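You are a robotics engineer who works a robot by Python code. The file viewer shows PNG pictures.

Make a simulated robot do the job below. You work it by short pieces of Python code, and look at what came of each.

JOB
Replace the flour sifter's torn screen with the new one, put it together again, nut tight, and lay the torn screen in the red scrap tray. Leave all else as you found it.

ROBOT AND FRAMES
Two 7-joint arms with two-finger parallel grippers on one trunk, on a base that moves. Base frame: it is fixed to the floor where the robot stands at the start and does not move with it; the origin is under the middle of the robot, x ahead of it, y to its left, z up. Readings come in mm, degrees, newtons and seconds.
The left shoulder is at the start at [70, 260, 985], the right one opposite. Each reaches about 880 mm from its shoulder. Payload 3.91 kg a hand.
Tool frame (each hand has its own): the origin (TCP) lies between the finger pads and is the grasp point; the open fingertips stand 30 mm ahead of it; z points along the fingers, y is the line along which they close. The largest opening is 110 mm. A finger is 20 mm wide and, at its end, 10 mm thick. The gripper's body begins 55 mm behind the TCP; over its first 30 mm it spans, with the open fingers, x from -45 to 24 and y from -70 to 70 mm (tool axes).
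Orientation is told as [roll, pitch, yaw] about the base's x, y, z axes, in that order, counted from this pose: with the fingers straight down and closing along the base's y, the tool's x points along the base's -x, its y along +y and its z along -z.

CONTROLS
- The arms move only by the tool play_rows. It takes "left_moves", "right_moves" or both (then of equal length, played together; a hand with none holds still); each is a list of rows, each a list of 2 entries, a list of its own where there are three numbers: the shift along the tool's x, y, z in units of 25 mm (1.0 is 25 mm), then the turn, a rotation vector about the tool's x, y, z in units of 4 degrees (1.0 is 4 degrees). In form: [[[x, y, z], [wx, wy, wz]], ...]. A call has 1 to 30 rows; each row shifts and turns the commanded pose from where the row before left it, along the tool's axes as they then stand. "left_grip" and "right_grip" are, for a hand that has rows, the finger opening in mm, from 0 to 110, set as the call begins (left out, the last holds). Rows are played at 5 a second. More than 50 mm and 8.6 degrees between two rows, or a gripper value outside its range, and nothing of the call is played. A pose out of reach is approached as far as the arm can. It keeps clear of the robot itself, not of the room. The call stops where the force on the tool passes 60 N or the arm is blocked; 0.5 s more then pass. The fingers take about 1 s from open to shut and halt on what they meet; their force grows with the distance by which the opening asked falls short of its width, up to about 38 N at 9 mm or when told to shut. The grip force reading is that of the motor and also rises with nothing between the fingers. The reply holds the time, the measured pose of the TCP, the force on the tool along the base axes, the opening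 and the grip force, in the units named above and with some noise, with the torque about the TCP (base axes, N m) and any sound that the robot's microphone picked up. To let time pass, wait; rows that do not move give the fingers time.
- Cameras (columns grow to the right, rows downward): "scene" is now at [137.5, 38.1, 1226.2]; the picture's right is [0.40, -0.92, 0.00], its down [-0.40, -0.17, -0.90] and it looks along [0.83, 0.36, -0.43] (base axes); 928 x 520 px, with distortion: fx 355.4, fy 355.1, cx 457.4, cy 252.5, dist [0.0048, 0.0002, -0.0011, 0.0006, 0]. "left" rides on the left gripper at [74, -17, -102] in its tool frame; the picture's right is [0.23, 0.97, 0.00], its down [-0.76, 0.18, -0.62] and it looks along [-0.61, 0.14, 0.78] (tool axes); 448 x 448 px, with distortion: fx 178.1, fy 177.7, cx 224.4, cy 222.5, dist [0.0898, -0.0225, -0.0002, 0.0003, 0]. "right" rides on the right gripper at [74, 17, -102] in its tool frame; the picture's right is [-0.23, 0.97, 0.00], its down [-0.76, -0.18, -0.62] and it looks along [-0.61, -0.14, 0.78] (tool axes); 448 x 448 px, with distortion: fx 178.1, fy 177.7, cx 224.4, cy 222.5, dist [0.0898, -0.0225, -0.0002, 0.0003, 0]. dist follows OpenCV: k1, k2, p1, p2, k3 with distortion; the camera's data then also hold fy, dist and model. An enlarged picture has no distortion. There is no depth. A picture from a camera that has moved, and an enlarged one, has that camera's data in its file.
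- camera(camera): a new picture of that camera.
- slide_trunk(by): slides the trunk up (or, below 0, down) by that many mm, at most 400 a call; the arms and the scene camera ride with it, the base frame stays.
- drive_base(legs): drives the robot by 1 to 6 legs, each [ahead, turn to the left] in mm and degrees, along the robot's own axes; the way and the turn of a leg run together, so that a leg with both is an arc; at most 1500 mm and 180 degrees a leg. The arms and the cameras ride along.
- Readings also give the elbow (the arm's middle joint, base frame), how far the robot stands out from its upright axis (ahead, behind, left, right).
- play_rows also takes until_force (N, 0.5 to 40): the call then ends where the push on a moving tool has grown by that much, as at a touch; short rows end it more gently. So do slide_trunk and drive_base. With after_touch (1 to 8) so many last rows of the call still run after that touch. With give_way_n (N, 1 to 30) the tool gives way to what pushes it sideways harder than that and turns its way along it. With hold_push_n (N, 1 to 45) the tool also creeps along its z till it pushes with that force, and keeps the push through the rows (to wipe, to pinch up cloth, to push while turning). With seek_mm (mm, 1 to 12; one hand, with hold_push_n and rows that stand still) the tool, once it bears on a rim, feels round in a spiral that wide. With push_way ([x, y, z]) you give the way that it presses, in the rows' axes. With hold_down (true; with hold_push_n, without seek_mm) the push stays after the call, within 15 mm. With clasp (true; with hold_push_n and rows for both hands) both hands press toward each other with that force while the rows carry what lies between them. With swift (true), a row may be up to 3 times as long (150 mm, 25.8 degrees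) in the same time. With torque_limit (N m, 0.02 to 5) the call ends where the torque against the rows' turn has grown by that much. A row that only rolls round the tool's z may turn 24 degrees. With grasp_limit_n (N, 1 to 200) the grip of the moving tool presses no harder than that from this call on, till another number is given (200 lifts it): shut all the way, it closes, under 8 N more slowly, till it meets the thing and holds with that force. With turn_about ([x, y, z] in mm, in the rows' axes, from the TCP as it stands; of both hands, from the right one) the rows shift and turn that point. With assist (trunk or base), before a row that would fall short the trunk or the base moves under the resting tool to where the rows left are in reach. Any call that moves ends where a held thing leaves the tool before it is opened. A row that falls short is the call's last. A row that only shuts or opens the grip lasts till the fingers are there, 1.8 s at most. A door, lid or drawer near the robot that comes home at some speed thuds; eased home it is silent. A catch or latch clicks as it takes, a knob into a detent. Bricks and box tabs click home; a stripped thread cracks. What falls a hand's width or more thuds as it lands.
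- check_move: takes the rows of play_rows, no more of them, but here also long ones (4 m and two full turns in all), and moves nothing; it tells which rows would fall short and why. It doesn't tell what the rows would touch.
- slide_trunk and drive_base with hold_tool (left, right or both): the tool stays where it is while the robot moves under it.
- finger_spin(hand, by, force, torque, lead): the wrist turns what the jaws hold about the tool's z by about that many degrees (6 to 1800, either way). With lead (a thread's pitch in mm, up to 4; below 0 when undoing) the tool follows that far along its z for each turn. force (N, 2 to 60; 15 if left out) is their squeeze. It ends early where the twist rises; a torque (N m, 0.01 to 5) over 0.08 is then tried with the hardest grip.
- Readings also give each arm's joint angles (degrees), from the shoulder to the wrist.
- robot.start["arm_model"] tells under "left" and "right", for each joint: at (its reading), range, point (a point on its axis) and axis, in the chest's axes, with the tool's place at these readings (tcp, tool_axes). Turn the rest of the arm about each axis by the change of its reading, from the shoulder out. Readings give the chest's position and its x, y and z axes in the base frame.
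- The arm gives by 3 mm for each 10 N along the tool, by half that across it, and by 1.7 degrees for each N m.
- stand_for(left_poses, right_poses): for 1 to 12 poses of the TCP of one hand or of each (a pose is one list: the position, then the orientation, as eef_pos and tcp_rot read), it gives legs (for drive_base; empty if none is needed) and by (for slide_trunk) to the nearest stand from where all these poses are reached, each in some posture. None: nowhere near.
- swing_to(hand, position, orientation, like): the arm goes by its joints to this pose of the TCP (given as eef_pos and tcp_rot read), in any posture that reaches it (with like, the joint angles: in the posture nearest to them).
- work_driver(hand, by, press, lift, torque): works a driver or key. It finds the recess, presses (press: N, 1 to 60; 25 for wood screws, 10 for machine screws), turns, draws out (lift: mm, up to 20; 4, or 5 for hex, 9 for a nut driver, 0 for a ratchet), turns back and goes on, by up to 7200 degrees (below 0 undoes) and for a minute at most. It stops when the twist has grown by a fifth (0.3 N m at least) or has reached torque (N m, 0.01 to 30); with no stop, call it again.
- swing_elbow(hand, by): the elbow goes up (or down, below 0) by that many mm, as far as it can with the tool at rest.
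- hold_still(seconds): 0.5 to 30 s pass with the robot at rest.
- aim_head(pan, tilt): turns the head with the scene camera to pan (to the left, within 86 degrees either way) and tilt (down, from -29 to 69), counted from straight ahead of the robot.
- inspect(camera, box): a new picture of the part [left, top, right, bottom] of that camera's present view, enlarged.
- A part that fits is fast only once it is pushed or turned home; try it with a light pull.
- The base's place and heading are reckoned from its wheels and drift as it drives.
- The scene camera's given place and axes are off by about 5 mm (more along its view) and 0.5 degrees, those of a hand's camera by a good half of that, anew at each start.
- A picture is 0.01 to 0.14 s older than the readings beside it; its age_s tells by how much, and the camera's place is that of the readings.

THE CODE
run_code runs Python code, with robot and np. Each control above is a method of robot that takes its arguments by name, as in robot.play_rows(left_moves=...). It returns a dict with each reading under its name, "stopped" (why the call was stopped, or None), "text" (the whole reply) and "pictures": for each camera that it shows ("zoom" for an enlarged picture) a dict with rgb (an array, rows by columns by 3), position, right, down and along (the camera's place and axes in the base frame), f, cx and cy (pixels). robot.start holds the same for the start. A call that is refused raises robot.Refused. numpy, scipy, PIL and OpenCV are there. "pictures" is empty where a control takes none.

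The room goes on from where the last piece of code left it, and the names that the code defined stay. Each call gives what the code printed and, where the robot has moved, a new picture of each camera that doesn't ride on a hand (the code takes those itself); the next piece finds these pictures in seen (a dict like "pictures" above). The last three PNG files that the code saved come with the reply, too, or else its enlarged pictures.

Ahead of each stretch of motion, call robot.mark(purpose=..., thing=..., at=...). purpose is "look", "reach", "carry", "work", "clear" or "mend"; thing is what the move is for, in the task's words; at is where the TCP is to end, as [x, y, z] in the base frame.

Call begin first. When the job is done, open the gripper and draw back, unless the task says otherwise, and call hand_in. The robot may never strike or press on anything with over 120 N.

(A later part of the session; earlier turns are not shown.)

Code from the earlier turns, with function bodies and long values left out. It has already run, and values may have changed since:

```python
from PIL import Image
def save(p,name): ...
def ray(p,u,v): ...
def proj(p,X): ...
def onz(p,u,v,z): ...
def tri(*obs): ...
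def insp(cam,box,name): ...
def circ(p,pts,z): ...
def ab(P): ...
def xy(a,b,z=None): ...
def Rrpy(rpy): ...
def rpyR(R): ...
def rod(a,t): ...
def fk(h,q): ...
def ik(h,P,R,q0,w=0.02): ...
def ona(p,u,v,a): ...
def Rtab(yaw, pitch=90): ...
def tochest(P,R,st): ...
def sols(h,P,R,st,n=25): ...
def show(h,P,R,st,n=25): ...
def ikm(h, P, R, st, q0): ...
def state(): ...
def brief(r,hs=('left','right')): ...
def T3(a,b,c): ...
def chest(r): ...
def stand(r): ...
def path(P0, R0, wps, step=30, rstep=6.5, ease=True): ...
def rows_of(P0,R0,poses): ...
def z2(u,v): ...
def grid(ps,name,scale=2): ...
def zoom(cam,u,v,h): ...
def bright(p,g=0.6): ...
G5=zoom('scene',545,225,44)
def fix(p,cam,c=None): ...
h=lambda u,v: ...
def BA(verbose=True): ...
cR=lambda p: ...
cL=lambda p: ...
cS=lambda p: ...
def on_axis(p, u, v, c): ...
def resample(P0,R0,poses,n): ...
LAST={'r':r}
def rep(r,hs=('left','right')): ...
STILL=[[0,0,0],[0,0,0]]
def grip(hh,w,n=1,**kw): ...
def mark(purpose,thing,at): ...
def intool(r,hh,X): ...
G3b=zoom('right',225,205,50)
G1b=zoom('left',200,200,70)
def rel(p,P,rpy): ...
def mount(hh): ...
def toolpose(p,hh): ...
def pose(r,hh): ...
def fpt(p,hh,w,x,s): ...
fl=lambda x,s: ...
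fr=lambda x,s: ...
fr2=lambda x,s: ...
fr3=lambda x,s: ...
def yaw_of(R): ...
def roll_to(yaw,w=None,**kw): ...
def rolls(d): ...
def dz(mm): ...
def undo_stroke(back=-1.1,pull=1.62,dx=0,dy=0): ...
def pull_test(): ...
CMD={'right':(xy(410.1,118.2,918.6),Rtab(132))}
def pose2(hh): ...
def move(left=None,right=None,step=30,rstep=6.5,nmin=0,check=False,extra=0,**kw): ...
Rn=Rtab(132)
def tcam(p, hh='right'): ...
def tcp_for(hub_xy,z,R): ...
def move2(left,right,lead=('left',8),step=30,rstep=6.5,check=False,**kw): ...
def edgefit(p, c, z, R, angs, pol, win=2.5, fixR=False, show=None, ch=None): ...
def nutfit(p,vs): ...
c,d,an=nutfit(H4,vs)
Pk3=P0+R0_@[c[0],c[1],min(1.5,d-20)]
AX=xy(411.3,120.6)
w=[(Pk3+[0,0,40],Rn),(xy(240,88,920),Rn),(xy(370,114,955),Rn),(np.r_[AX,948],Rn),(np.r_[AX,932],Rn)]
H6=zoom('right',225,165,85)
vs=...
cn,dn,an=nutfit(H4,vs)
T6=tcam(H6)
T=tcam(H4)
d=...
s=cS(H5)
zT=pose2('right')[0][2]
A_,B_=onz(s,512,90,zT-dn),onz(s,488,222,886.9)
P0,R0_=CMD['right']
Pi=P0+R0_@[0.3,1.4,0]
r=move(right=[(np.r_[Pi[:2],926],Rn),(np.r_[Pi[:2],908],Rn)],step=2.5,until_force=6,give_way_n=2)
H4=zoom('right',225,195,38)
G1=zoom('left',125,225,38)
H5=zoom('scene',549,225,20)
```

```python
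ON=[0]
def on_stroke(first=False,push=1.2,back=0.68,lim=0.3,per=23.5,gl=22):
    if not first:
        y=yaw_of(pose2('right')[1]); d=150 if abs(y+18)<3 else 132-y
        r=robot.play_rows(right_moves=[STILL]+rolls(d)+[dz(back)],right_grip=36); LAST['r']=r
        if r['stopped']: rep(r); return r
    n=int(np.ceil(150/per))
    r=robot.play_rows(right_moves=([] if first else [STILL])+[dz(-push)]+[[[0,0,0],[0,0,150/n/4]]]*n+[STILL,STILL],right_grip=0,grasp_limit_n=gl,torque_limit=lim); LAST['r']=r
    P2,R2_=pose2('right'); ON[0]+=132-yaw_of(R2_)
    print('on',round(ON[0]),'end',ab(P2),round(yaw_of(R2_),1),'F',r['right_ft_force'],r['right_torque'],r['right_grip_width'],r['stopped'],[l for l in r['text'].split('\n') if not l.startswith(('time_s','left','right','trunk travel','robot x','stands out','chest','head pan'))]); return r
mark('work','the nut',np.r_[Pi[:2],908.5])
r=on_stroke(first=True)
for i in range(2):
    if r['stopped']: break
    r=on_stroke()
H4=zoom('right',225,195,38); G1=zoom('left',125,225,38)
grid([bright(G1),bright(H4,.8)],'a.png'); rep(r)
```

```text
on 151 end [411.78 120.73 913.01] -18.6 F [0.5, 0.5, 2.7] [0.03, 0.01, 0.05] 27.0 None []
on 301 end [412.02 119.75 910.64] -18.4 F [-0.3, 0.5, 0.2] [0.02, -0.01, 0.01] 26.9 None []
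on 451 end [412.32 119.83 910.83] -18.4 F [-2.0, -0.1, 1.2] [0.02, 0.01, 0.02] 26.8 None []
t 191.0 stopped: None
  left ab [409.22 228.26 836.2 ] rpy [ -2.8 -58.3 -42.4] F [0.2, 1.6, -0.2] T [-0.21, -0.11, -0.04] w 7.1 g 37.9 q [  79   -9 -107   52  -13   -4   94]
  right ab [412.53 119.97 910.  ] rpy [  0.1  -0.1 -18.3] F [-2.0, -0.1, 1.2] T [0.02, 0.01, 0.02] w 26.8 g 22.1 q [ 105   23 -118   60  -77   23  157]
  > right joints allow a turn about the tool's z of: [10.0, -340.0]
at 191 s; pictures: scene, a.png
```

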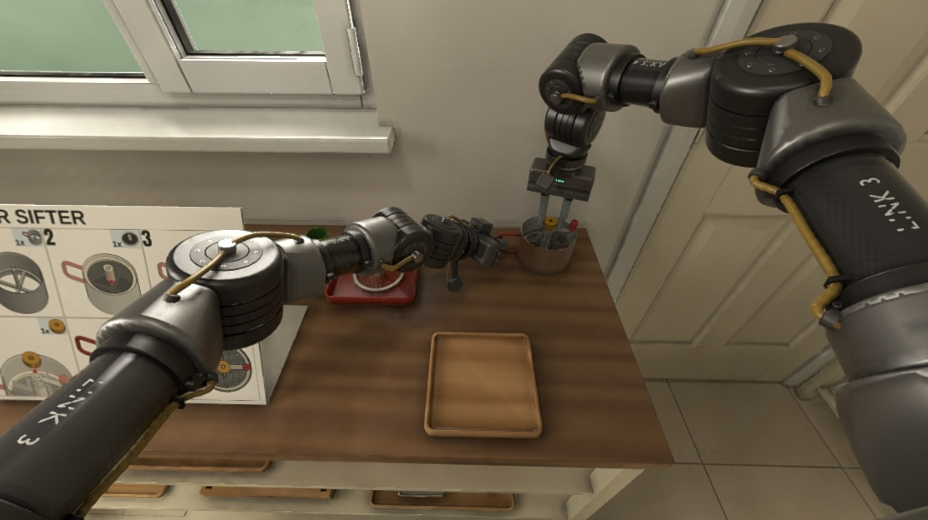

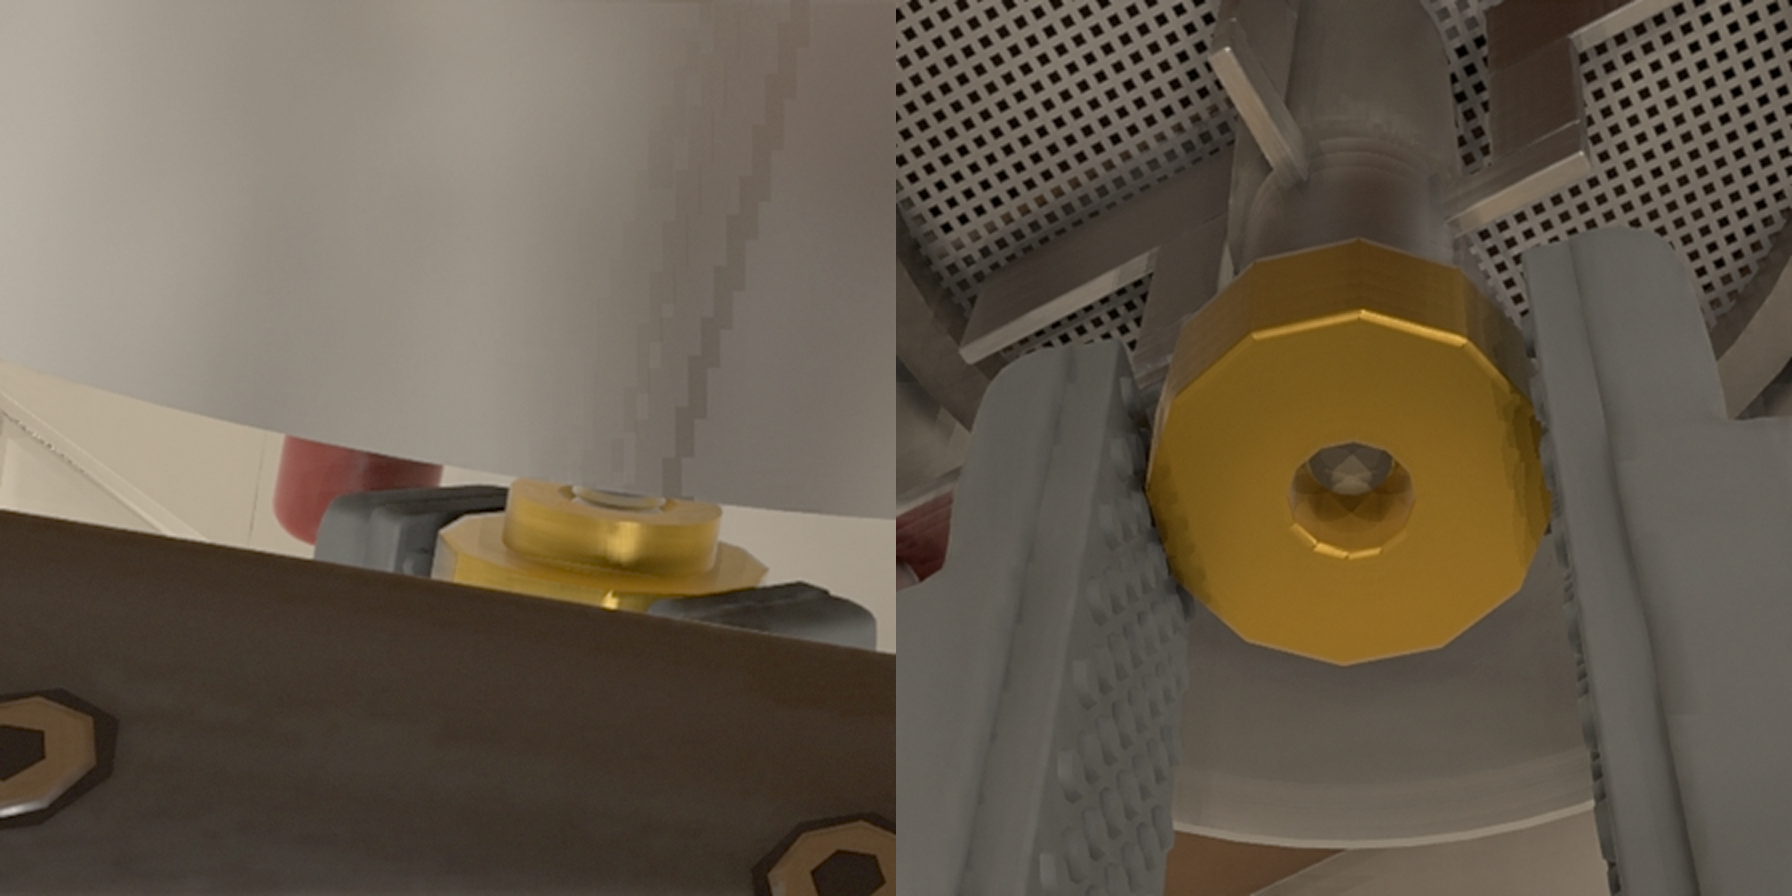

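```python
mark('work','the nut',np.r_[Pi[:2],908.5])
for i in range(5):
    r=on_stroke(push=1.0,back=0.5 if i else 0.9,lim=0.3)
    if r['stopped']: break
H4=zoom('right',225,195,38); G1=zoom('left',125,225,38); H5=zoom('scene',549,225,20)
grid([bright(G1),bright(H4,.8)],'a.png'); rep(r); save(bright(H5,.8),'b.png')
```

```text
on 602 end [412.67 119.57 910.3 ] -18.5 F [1.3, 0.8, 2.9] [0.01, 0.01, 0.01] 26.9 None []
on 752 end [412.37 119.59 910.82] -18.1 F [-0.3, 0.6, 0.9] [0.04, -0.01, 0.0] 27.0 None []
on 902 end [411.86 119.77 910.63] -18.3 F [-0.3, 1.1, 0.7] [0.0, 0.04, 0.0] 26.9 None []
on 1053 end [412.8  120.09 909.12] -18.4 F [-1.0, 0.8, -0.5] [0.02, 0.02, -0.01] 26.9 None []
on 1203 end [413.46 119.96 908.54] -18.2 F [-0.5, 0.1, 3.6] [0.0, 0.0, 0.03] 27.1 None []
t 220.1 stopped: None
  left ab [409.22 228.26 836.1 ] rpy [ -2.7 -58.1 -42.5] F [1.5, -0.5, 0.4] T [0.06, 0.35, 0.03] w 7.1 g 37.8 q [  79   -9 -107   52  -14   -3   94]
  right ab [413.52 119.35 908.8 ] rpy [  0.    0.  -18.1] F [-0.5, 0.1, 3.6] T [0.0, 0.0, 0.03] w 27.1 g 21.6 q [ 105   23 -119   60  -77   23  158]
  > right joints allow a turn about the tool's z of: [10.0, -340.0]
at 220 s; pictures: scene, a.png, b.png
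```

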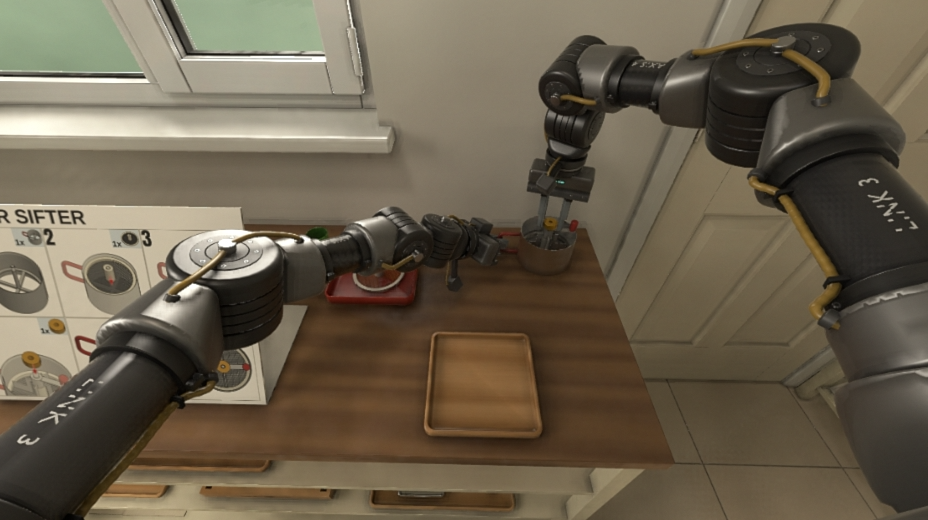

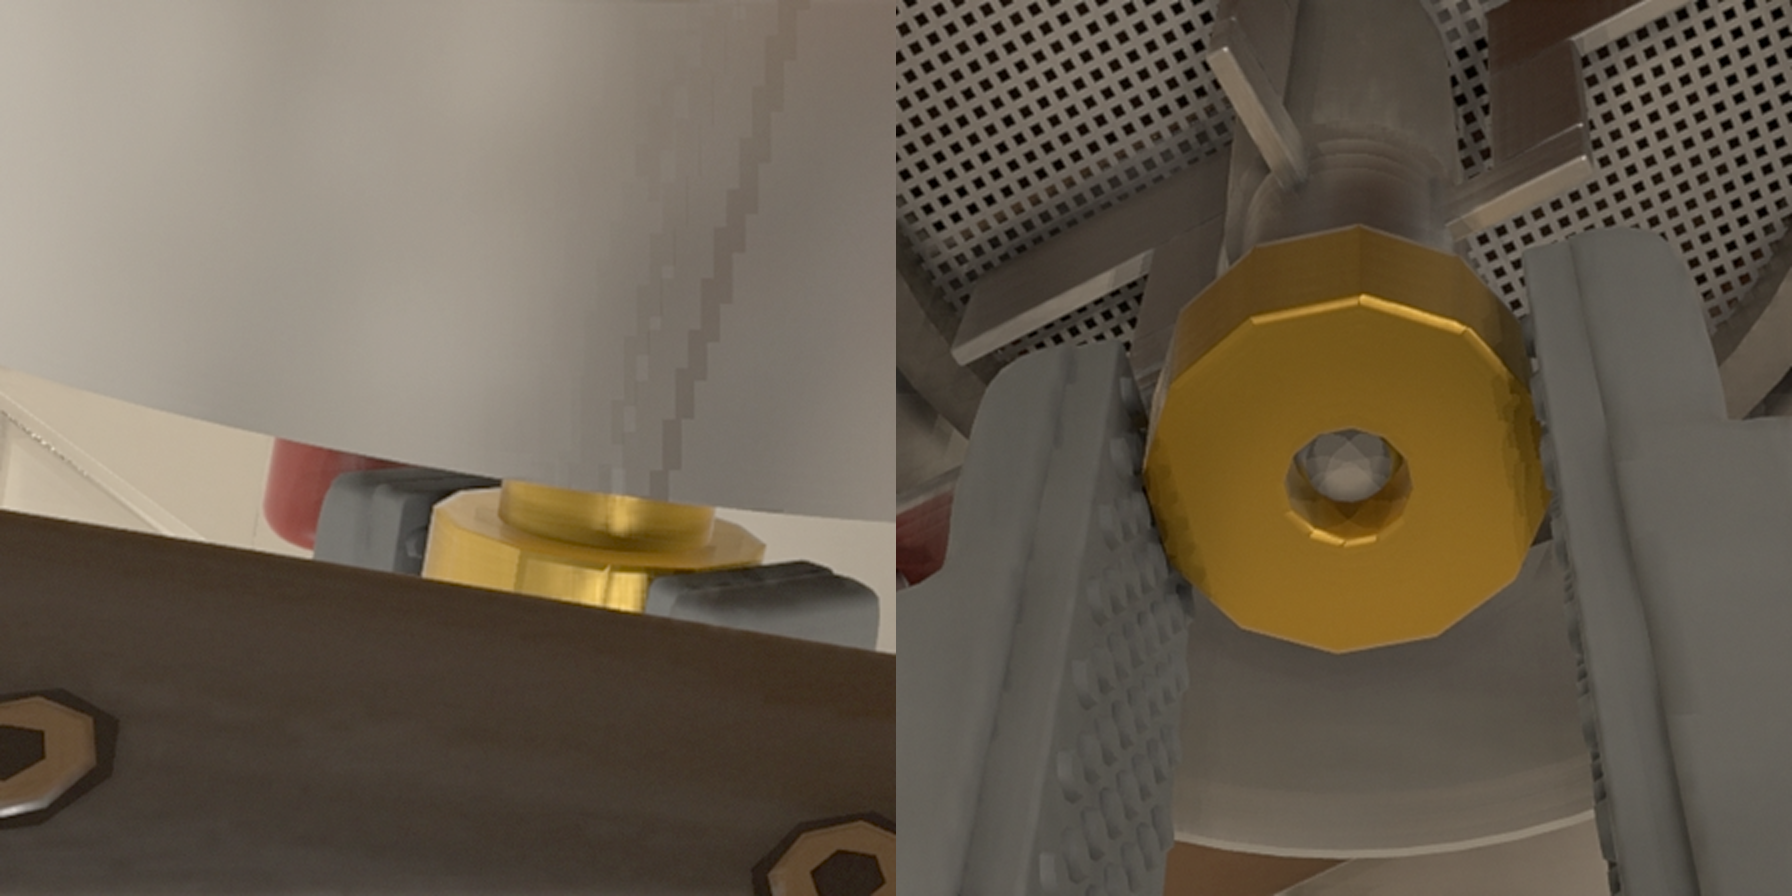

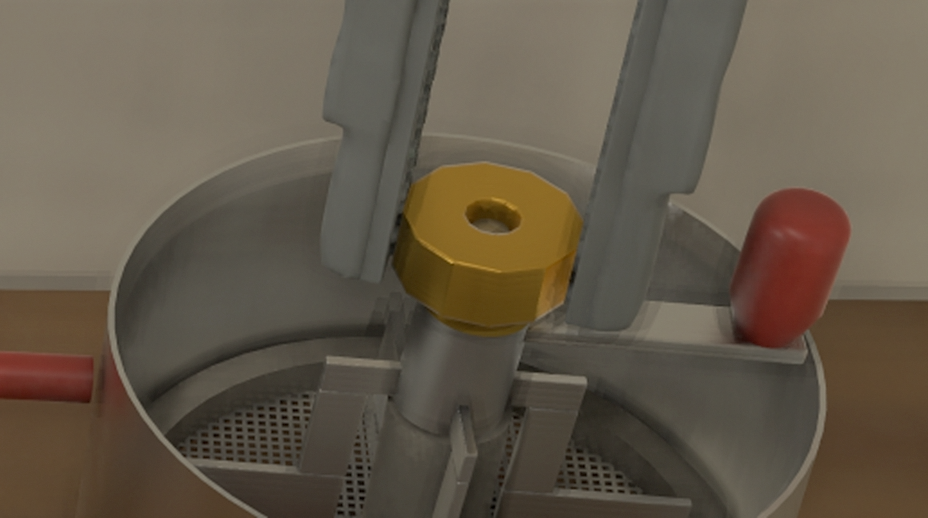

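```python
mark('work','the nut',np.r_[Pi[:2],908.3])
r=on_stroke(push=0.8,back=0.5,lim=0.2,per=12)
rep(r)
G1=zoom('left',125,225,38); H4=zoom('right',225,195,38); grid([bright(G1),bright(H4,.8)],'a.png')
```

```text
on 1353 end [413.27 120.11 908.02] -18.3 F [-0.5, 0.8, -0.9] [0.02, 0.0, 0.01] 27.2 None []
t 226.8 stopped: None
  left ab [409.42 228.22 836.  ] rpy [ -2.8 -58.1 -42.4] F [1.1, -0.5, 0.8] T [-0.12, -0.09, -0.02] w 7.1 g 38.0 q [  79   -9 -107   52  -13   -3   94]
  right ab [413.34 119.49 908.3 ] rpy [  0.2  -0.1 -18.3] F [-0.5, 0.8, -0.9] T [0.02, 0.0, 0.01] w 27.2 g 22.1 q [ 105   23 -119   60  -77   23  158]
  > right joints allow a turn about the tool's z of: [10.0, -340.0]
at 227 s; pictures: scene, a.png
```

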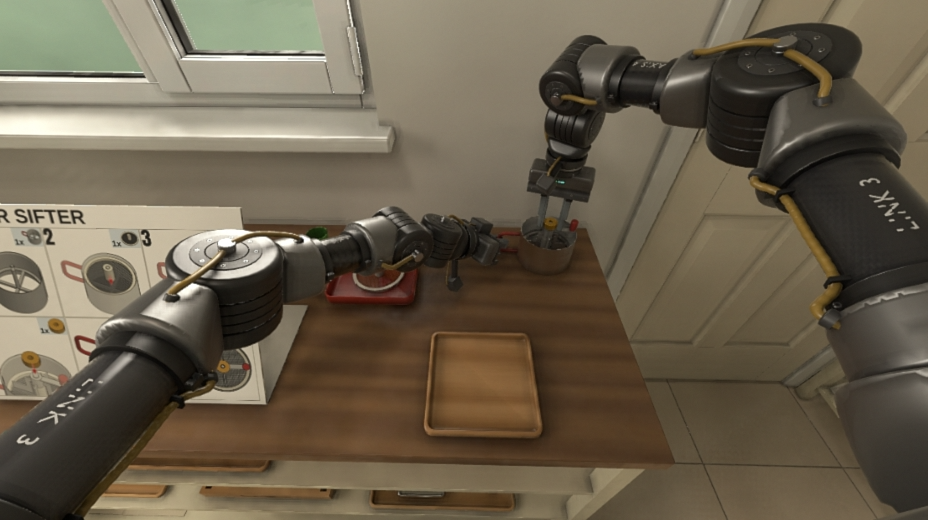

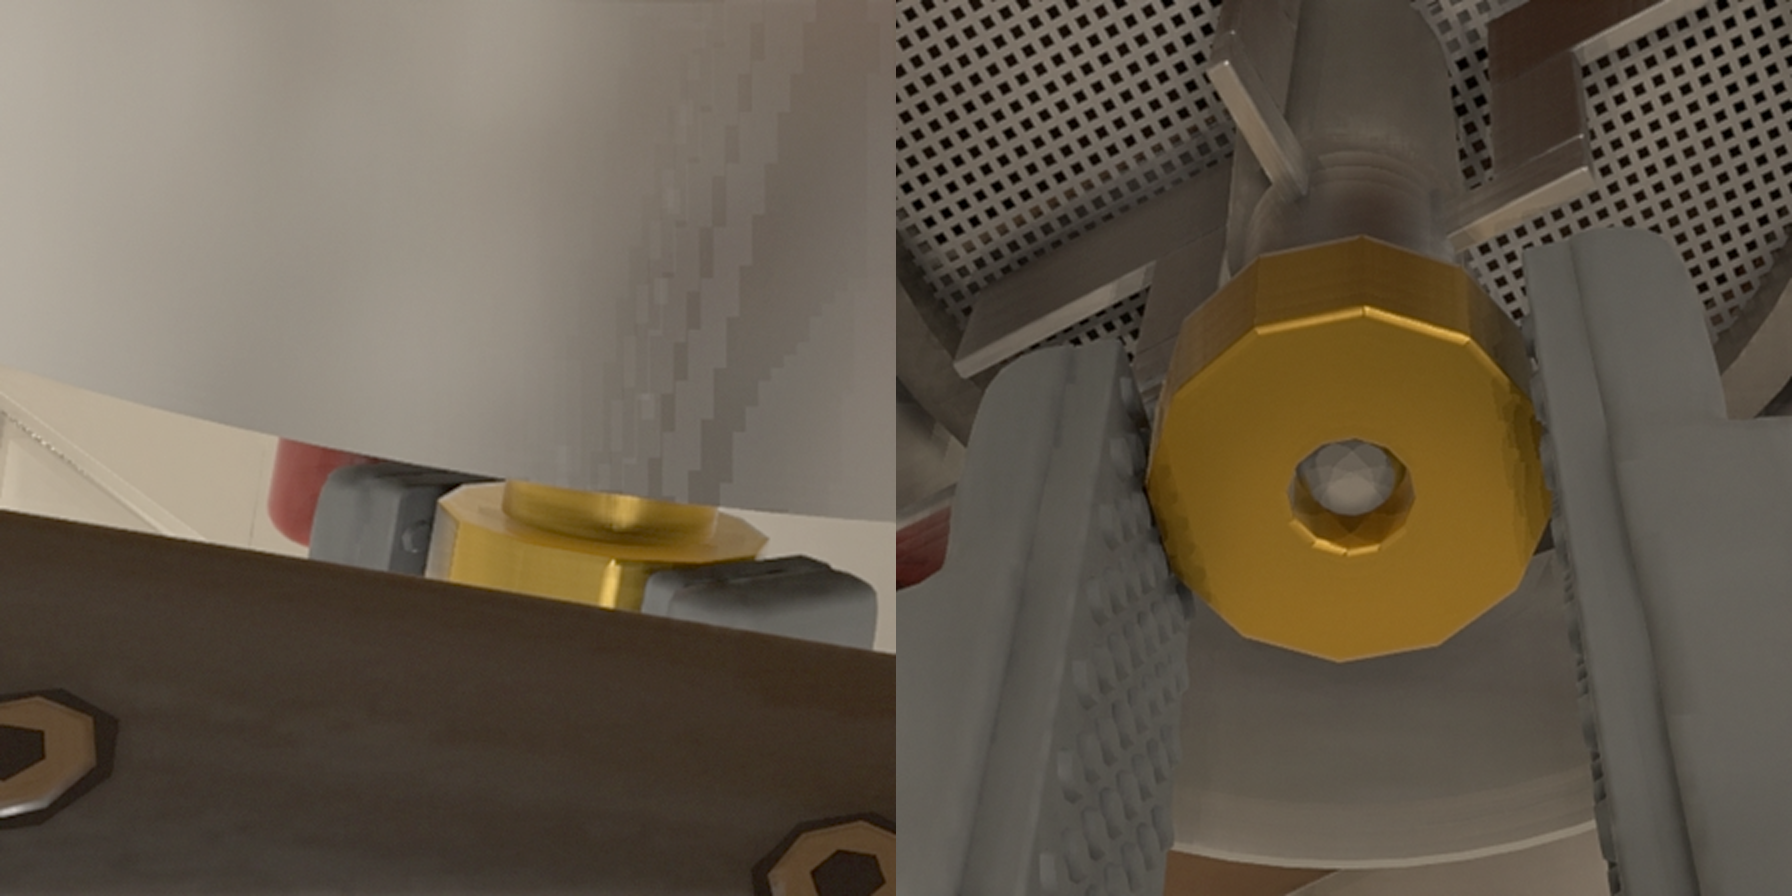

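```python
mark('work','the nut',np.r_[Pi[:2],908.3])
r=robot.play_rows(right_moves=[STILL]+rolls(150)+[dz(0.3)],right_grip=36); LAST['r']=r
r=robot.play_rows(right_moves=[STILL,dz(-0.4)]+[[[0,0,0],[0,0,6/4]]]*25,right_grip=0,grasp_limit_n=200,torque_limit=0.45); rep(r)
print('turned on in all',ON[0]+132-yaw_of(pose2('right')[1]))
G1=zoom('left',125,225,38); H4=zoom('right',225,195,38); grid([bright(G1),bright(H4,.8)],'a.png')
```

```text
t 234.6 stopped: stopped in row 19 (right hand): the torque grew by the amount asked; the commanded pose is now the measured one
  left ab [407.99 228.74 836.2 ] rpy [ -2.8 -58.4 -42.3] F [-1.4, 0.1, 0.5] T [-0.15, -0.13, 0.04] w 7.1 g 37.8 q [  79   -9 -107   52  -14   -3   94]
  right ab [409.96 119.92 909.1 ] rpy [ 0.1  0.4 38.1] F [0.2, 1.0, 1.5] T [0.06, 0.01, -0.18] w 26.7 g 37.9 q [ 105   23 -120   60  -76   24  102]
  > right joints allow a turn about the tool's z of: [70.0, -290.0]
  > stopped in row 19 (right hand): the torque grew by the amount asked; the commanded pose is now the measured one
turned on in all 1447.2010098638962
at 235 s; pictures: scene, a.png
```

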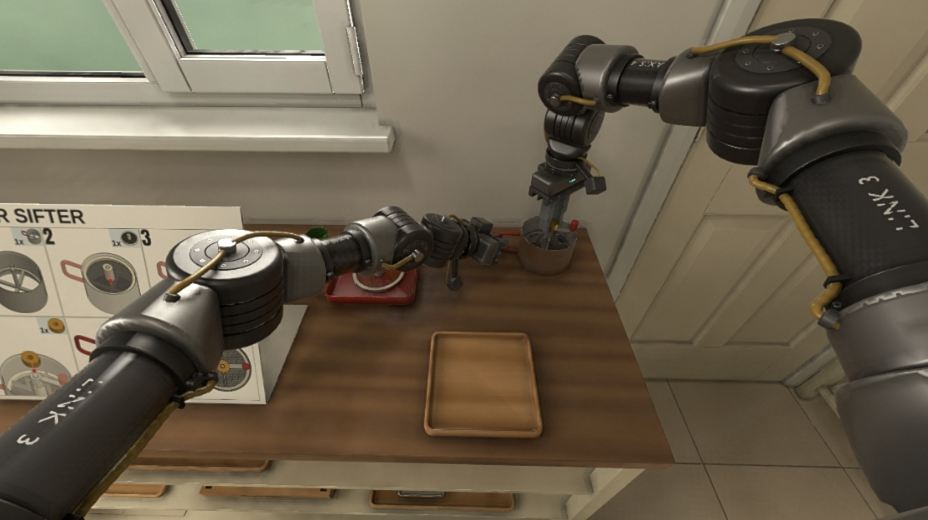

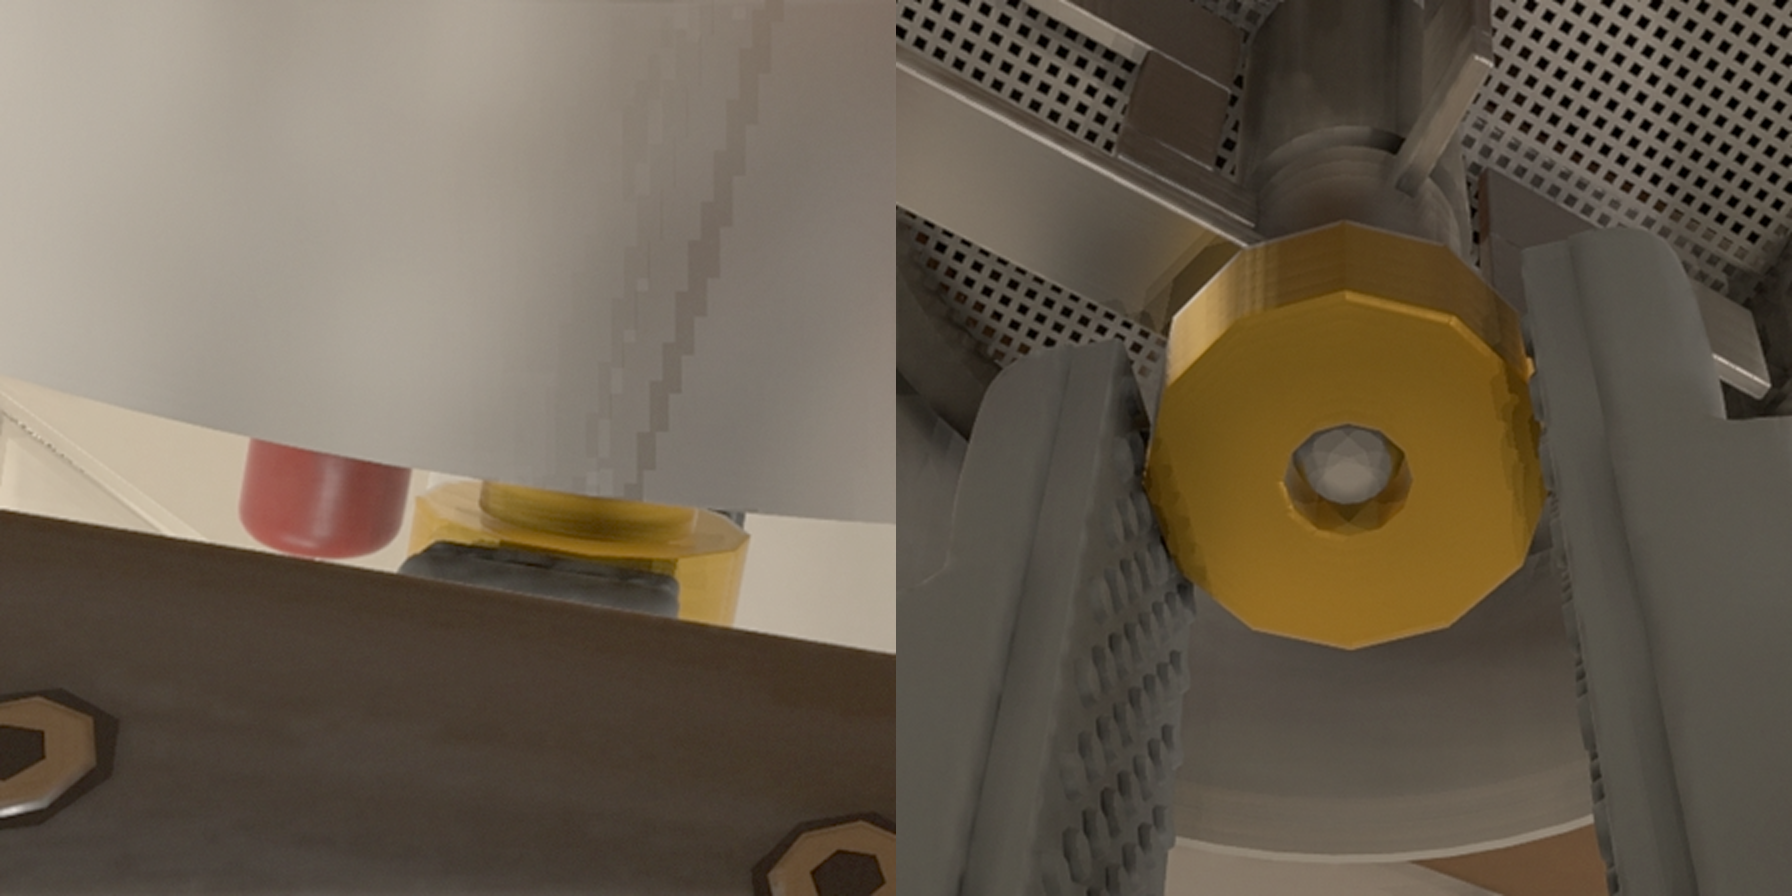

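```python
mark('work','the nut',np.r_[Pi[:2],908.3])
for i in range(5):
    r=robot.play_rows(right_moves=[[[0,0,0],[0,0,(3 if i==0 else 2)/4]],STILL,STILL]); LAST['r']=r
    print(round(r['right_tcp_rot'][2]-12.3,1),r['right_torque'],r['right_ft_force'],r['right_grip_width'],'left',r['left_ft_force'],r['left_torque'],[l for l in r['text'].split('\n') if not l.startswith(('time_s','left','right','trunk travel','robot x','stands out','chest','head pan'))])
    if r['right_torque'][2]>0.42: break
G1=zoom('left',125,225,38); H4=zoom('right',225,195,38); grid([bright(G1),bright(H4,.8)],'a.png')
```

```text
36.1 [-0.01, 0.0, 0.47] [-2.5, 0.6, 0.6] 26.7 left [2.2, 0.0, 1.4] [-0.03, 0.01, -0.06] []
at 235 s; pictures: scene, a.png
```

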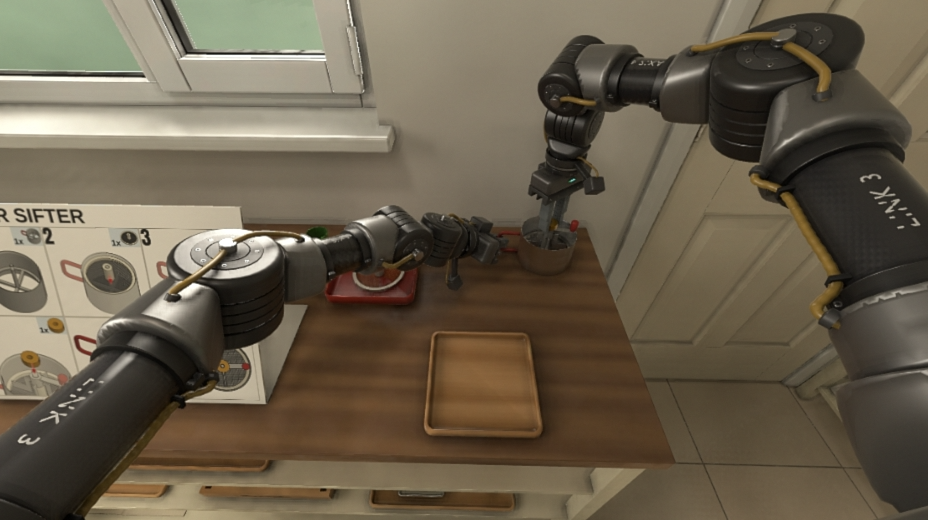

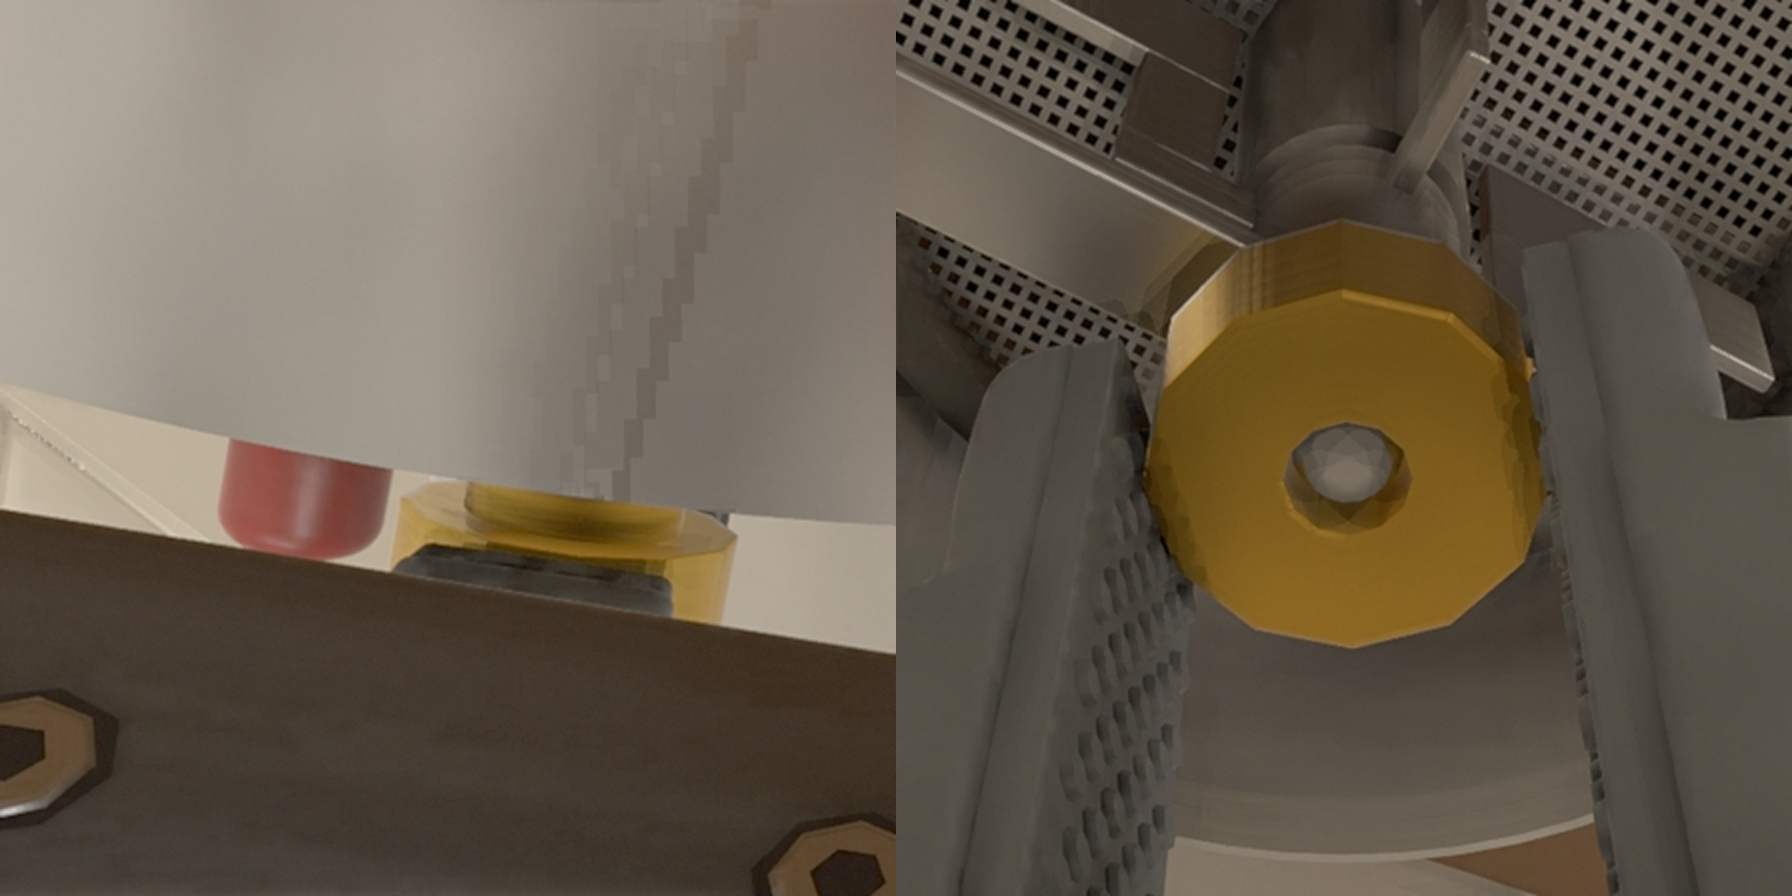

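```python
v0=[(u-896,v) for u,v in [(1365,255),(1443,280),(1497,336),(1508,405),(1484,469),(1422,513),(1347,524),(1271,505),(1216,453),(1198,387),(1221,319),(1284,269)]]
v1=[(u-896,v) for u,v in [(1343,290),(1450,312),(1524,378),(1548,470),(1524,558),(1452,624),(1353,648),(1256,631),(1178,572),(1145,482),(1163,390),(1235,321)]]
for p,v in ((G3b,v0),(H4,v1)):
    c,d,an=nutfit(p,v); y=yaw_of(toolpose(p,'right')[1]); print(c,d,'vertex angle in the table frame',round((y-an)%30,1))
H5=zoom('scene',545,225,44); 
Image.fromarray(np.vstack([bright(G5,.8)['rgb'],bright(H5,.8)['rgb']])).save('b.png')
Pl,Rl=pose2('left'); Pr,_=pose2('right'); dv=ab(Pl+18*Rl[:,2])-ab(Pr); print('handle angle',np.degrees(np.arctan2(dv[0],dv[1])))
Pl,Rl=toolpose(G1b,'left'); dv=ab(Pl+18*Rl[:,2])-ab(np.r_[930,342.3,0]); print('handle angle at first',np.degrees(np.arctan2(dv[0],dv[1])))
```

```text
[-0.56  0.36] 19.02771655158959 vertex angle in the table frame 25.4
[ 0.77 -0.08] 19.896528322359607 vertex angle in the table frame 25.0
handle angle 5.644362450855002
handle angle at first 4.573311705276135
at 235 s; pictures: b.png
```

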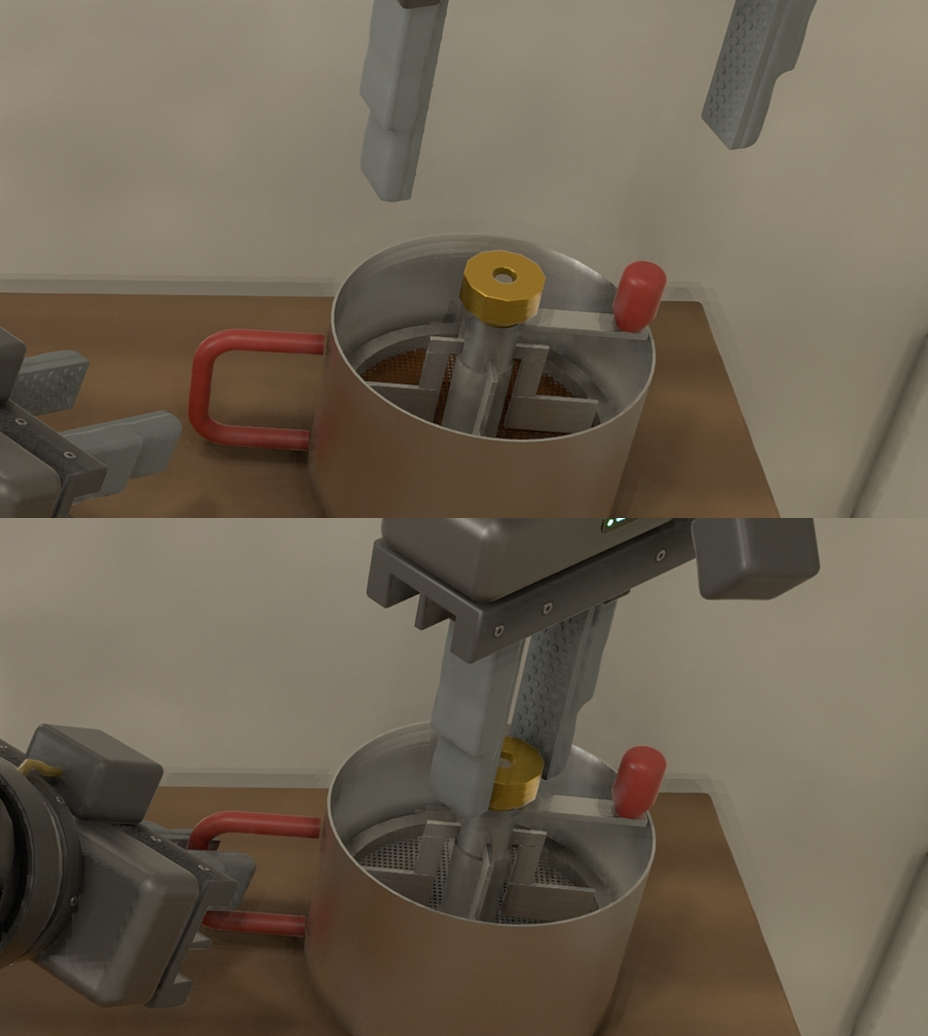

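```python
CMD['left']=None; CMD['right']=None
Pr,Rr=pose2('right'); Pl,Rl=pose2('left')
mark('clear','the flour sifter',xy(310,40,1020))
r=robot.play_rows(left_moves=[STILL],right_moves=[STILL],left_grip=34,right_grip=40); rep(r)
Pr,Rr=pose2('right'); Pl,Rl=pose2('left')
wr=[(Pr+[0,0,45],Rr),(xy(375,90,1000),Rtab(34)),(xy(310,40,1020),Rtab(30))]
wl=[(Pl-55*Rl[:,2],Rl),(xy(315,310,910),Rtab(-42,35)),(xy(265,355,960),Rtab(-40,39))]
move(left=wl,right=wr,step=22,check=True)
r=move(left=wl,right=wr,step=22)
Z1=zoom('scene',545,240,44); Z2=zoom('scene',375,270,50); save(bright(Z1,.8),'a.png'); save(bright(Z2,.8),'b.png')
Z3=robot.camera(camera='right')['pictures']['right']; u,v=proj(cR(Z3),xy(410,120,860))[0]; Z4=zoom('right',u,v,55); grid([bright(Z4,.8)],'c.png')
```

```text
t 236.0 stopped: None
  left ab [408.72 227.86 836.  ] rpy [ -2.8 -58.2 -42.6] F [0.0, 0.8, 0.5] T [0.03, -0.02, -0.03] w 34.2 g 0.0 q [  79   -9 -107   52  -14   -3   94]
  right ab [410.   120.11 908.9 ] rpy [ 0.1  0.3 35. ] F [0.4, -0.7, 0.2] T [0.02, 0.02, 0.0] w 39.9 g 0.1 q [ 106   23 -122   61  -75   25  106]
  > left joints allow a turn about the tool's z of: [300.0, -150.0]
  > right joints allow a turn about the tool's z of: [70.0, -290.0]
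12 rows: every row is in reach
t 238.8 stopped: None
  left ab [264.53 354.69 959.  ] rpy [ -0.1 -51.3 -40. ] F [0.2, 0.0, 0.2] T [0.07, -0.01, -0.01] w 34.2 g 0.0 q [  98   18 -101  109  -37  -25  119]
  right ab [ 309.34   39.61 1020.6 ] rpy [-0.2  0.1 30.3] F [0.7, 0.5, 0.7] T [0.0, 0.01, 0.01] w 39.9 g 0.1 q [ 132   39 -131   96  -74   29  123]
  > left joints allow a turn about the tool's z of: [310.0, -60.0]
  > right joints allow a turn about the tool's z of: [50.0, -300.0]
  cam-implied left [264.98 355.57 959.57] -39.8
  cam-implied right [ 309.64   40.19 1020.44] 30.2
at 239 s; pictures: scene, a.png, b.png, c.png
```

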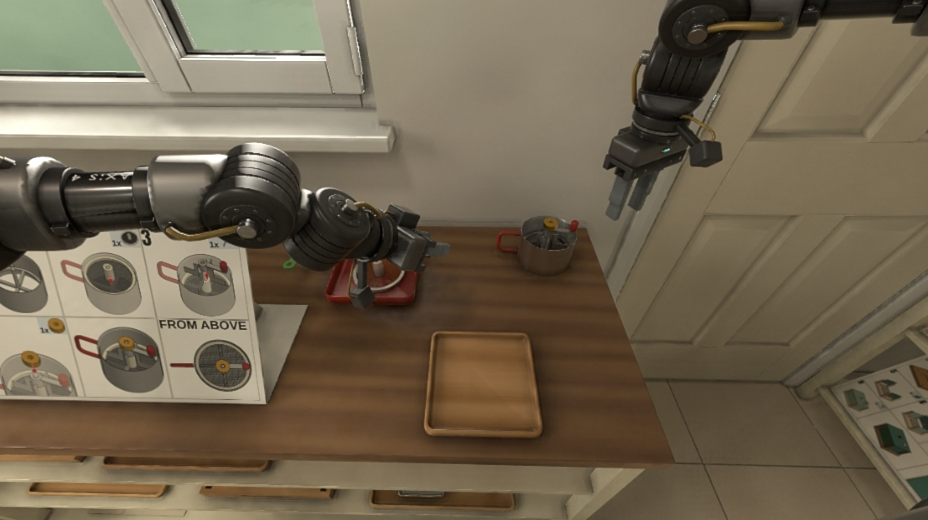

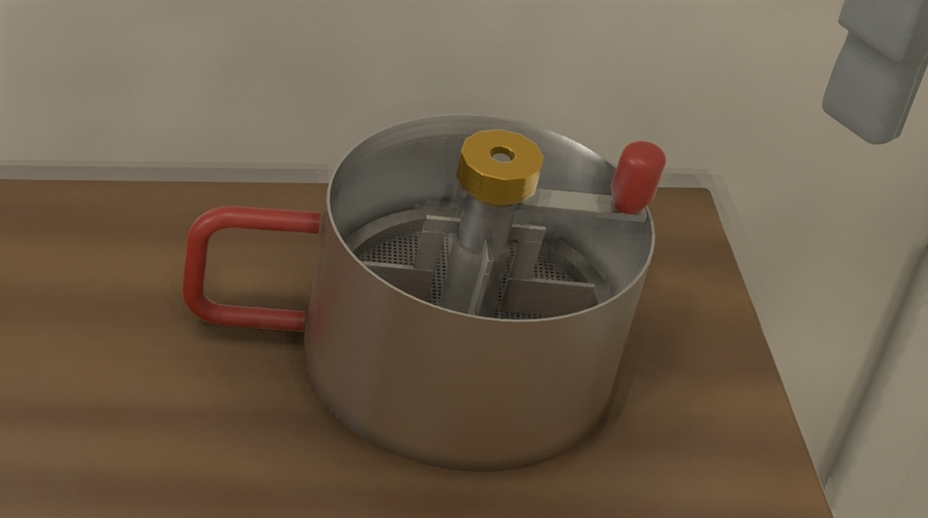

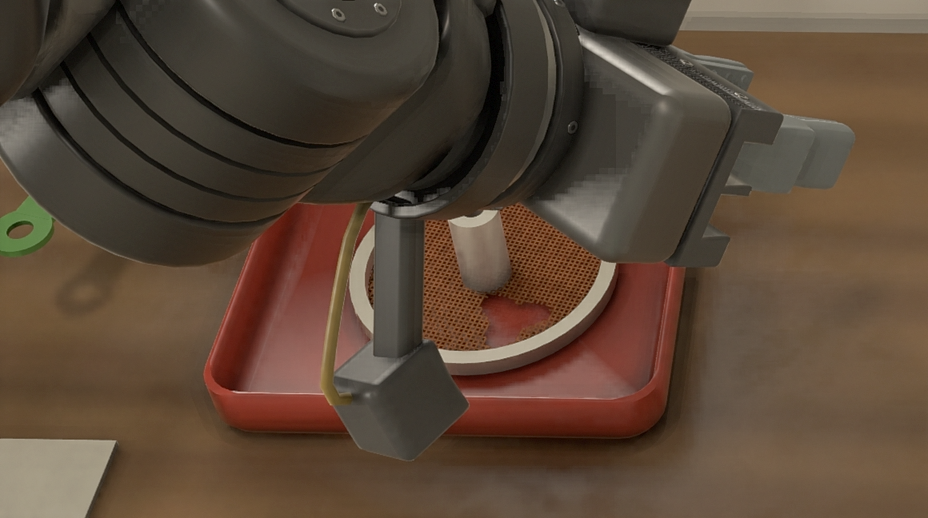

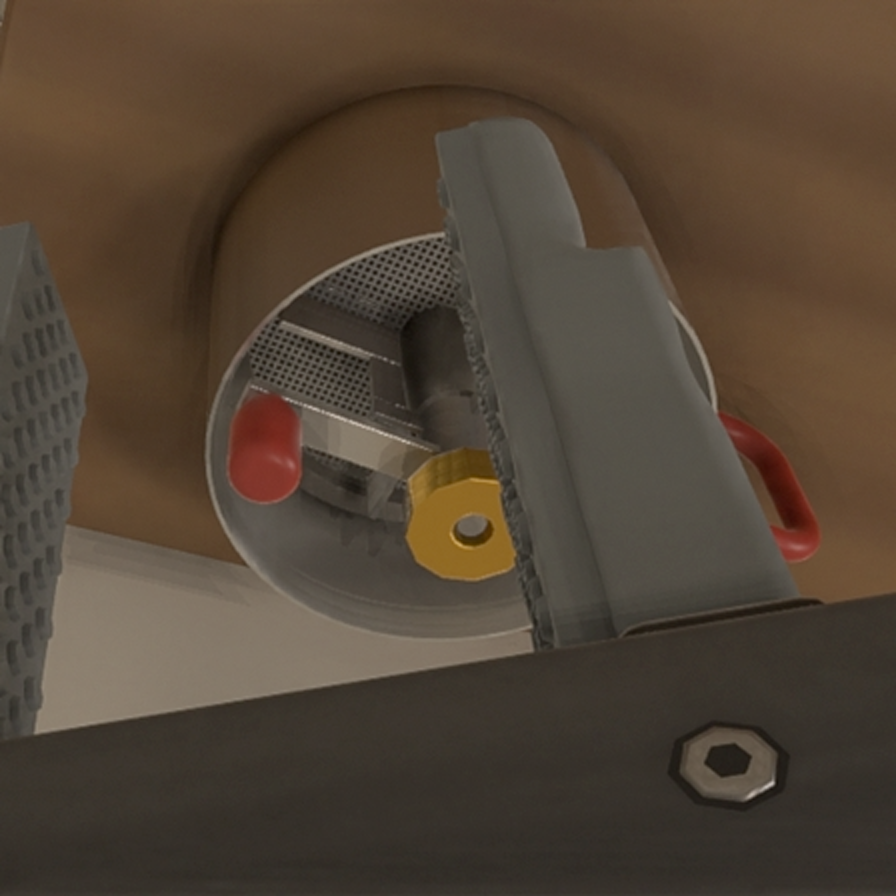

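Request:
hand_in()

```text
Handed in.
```

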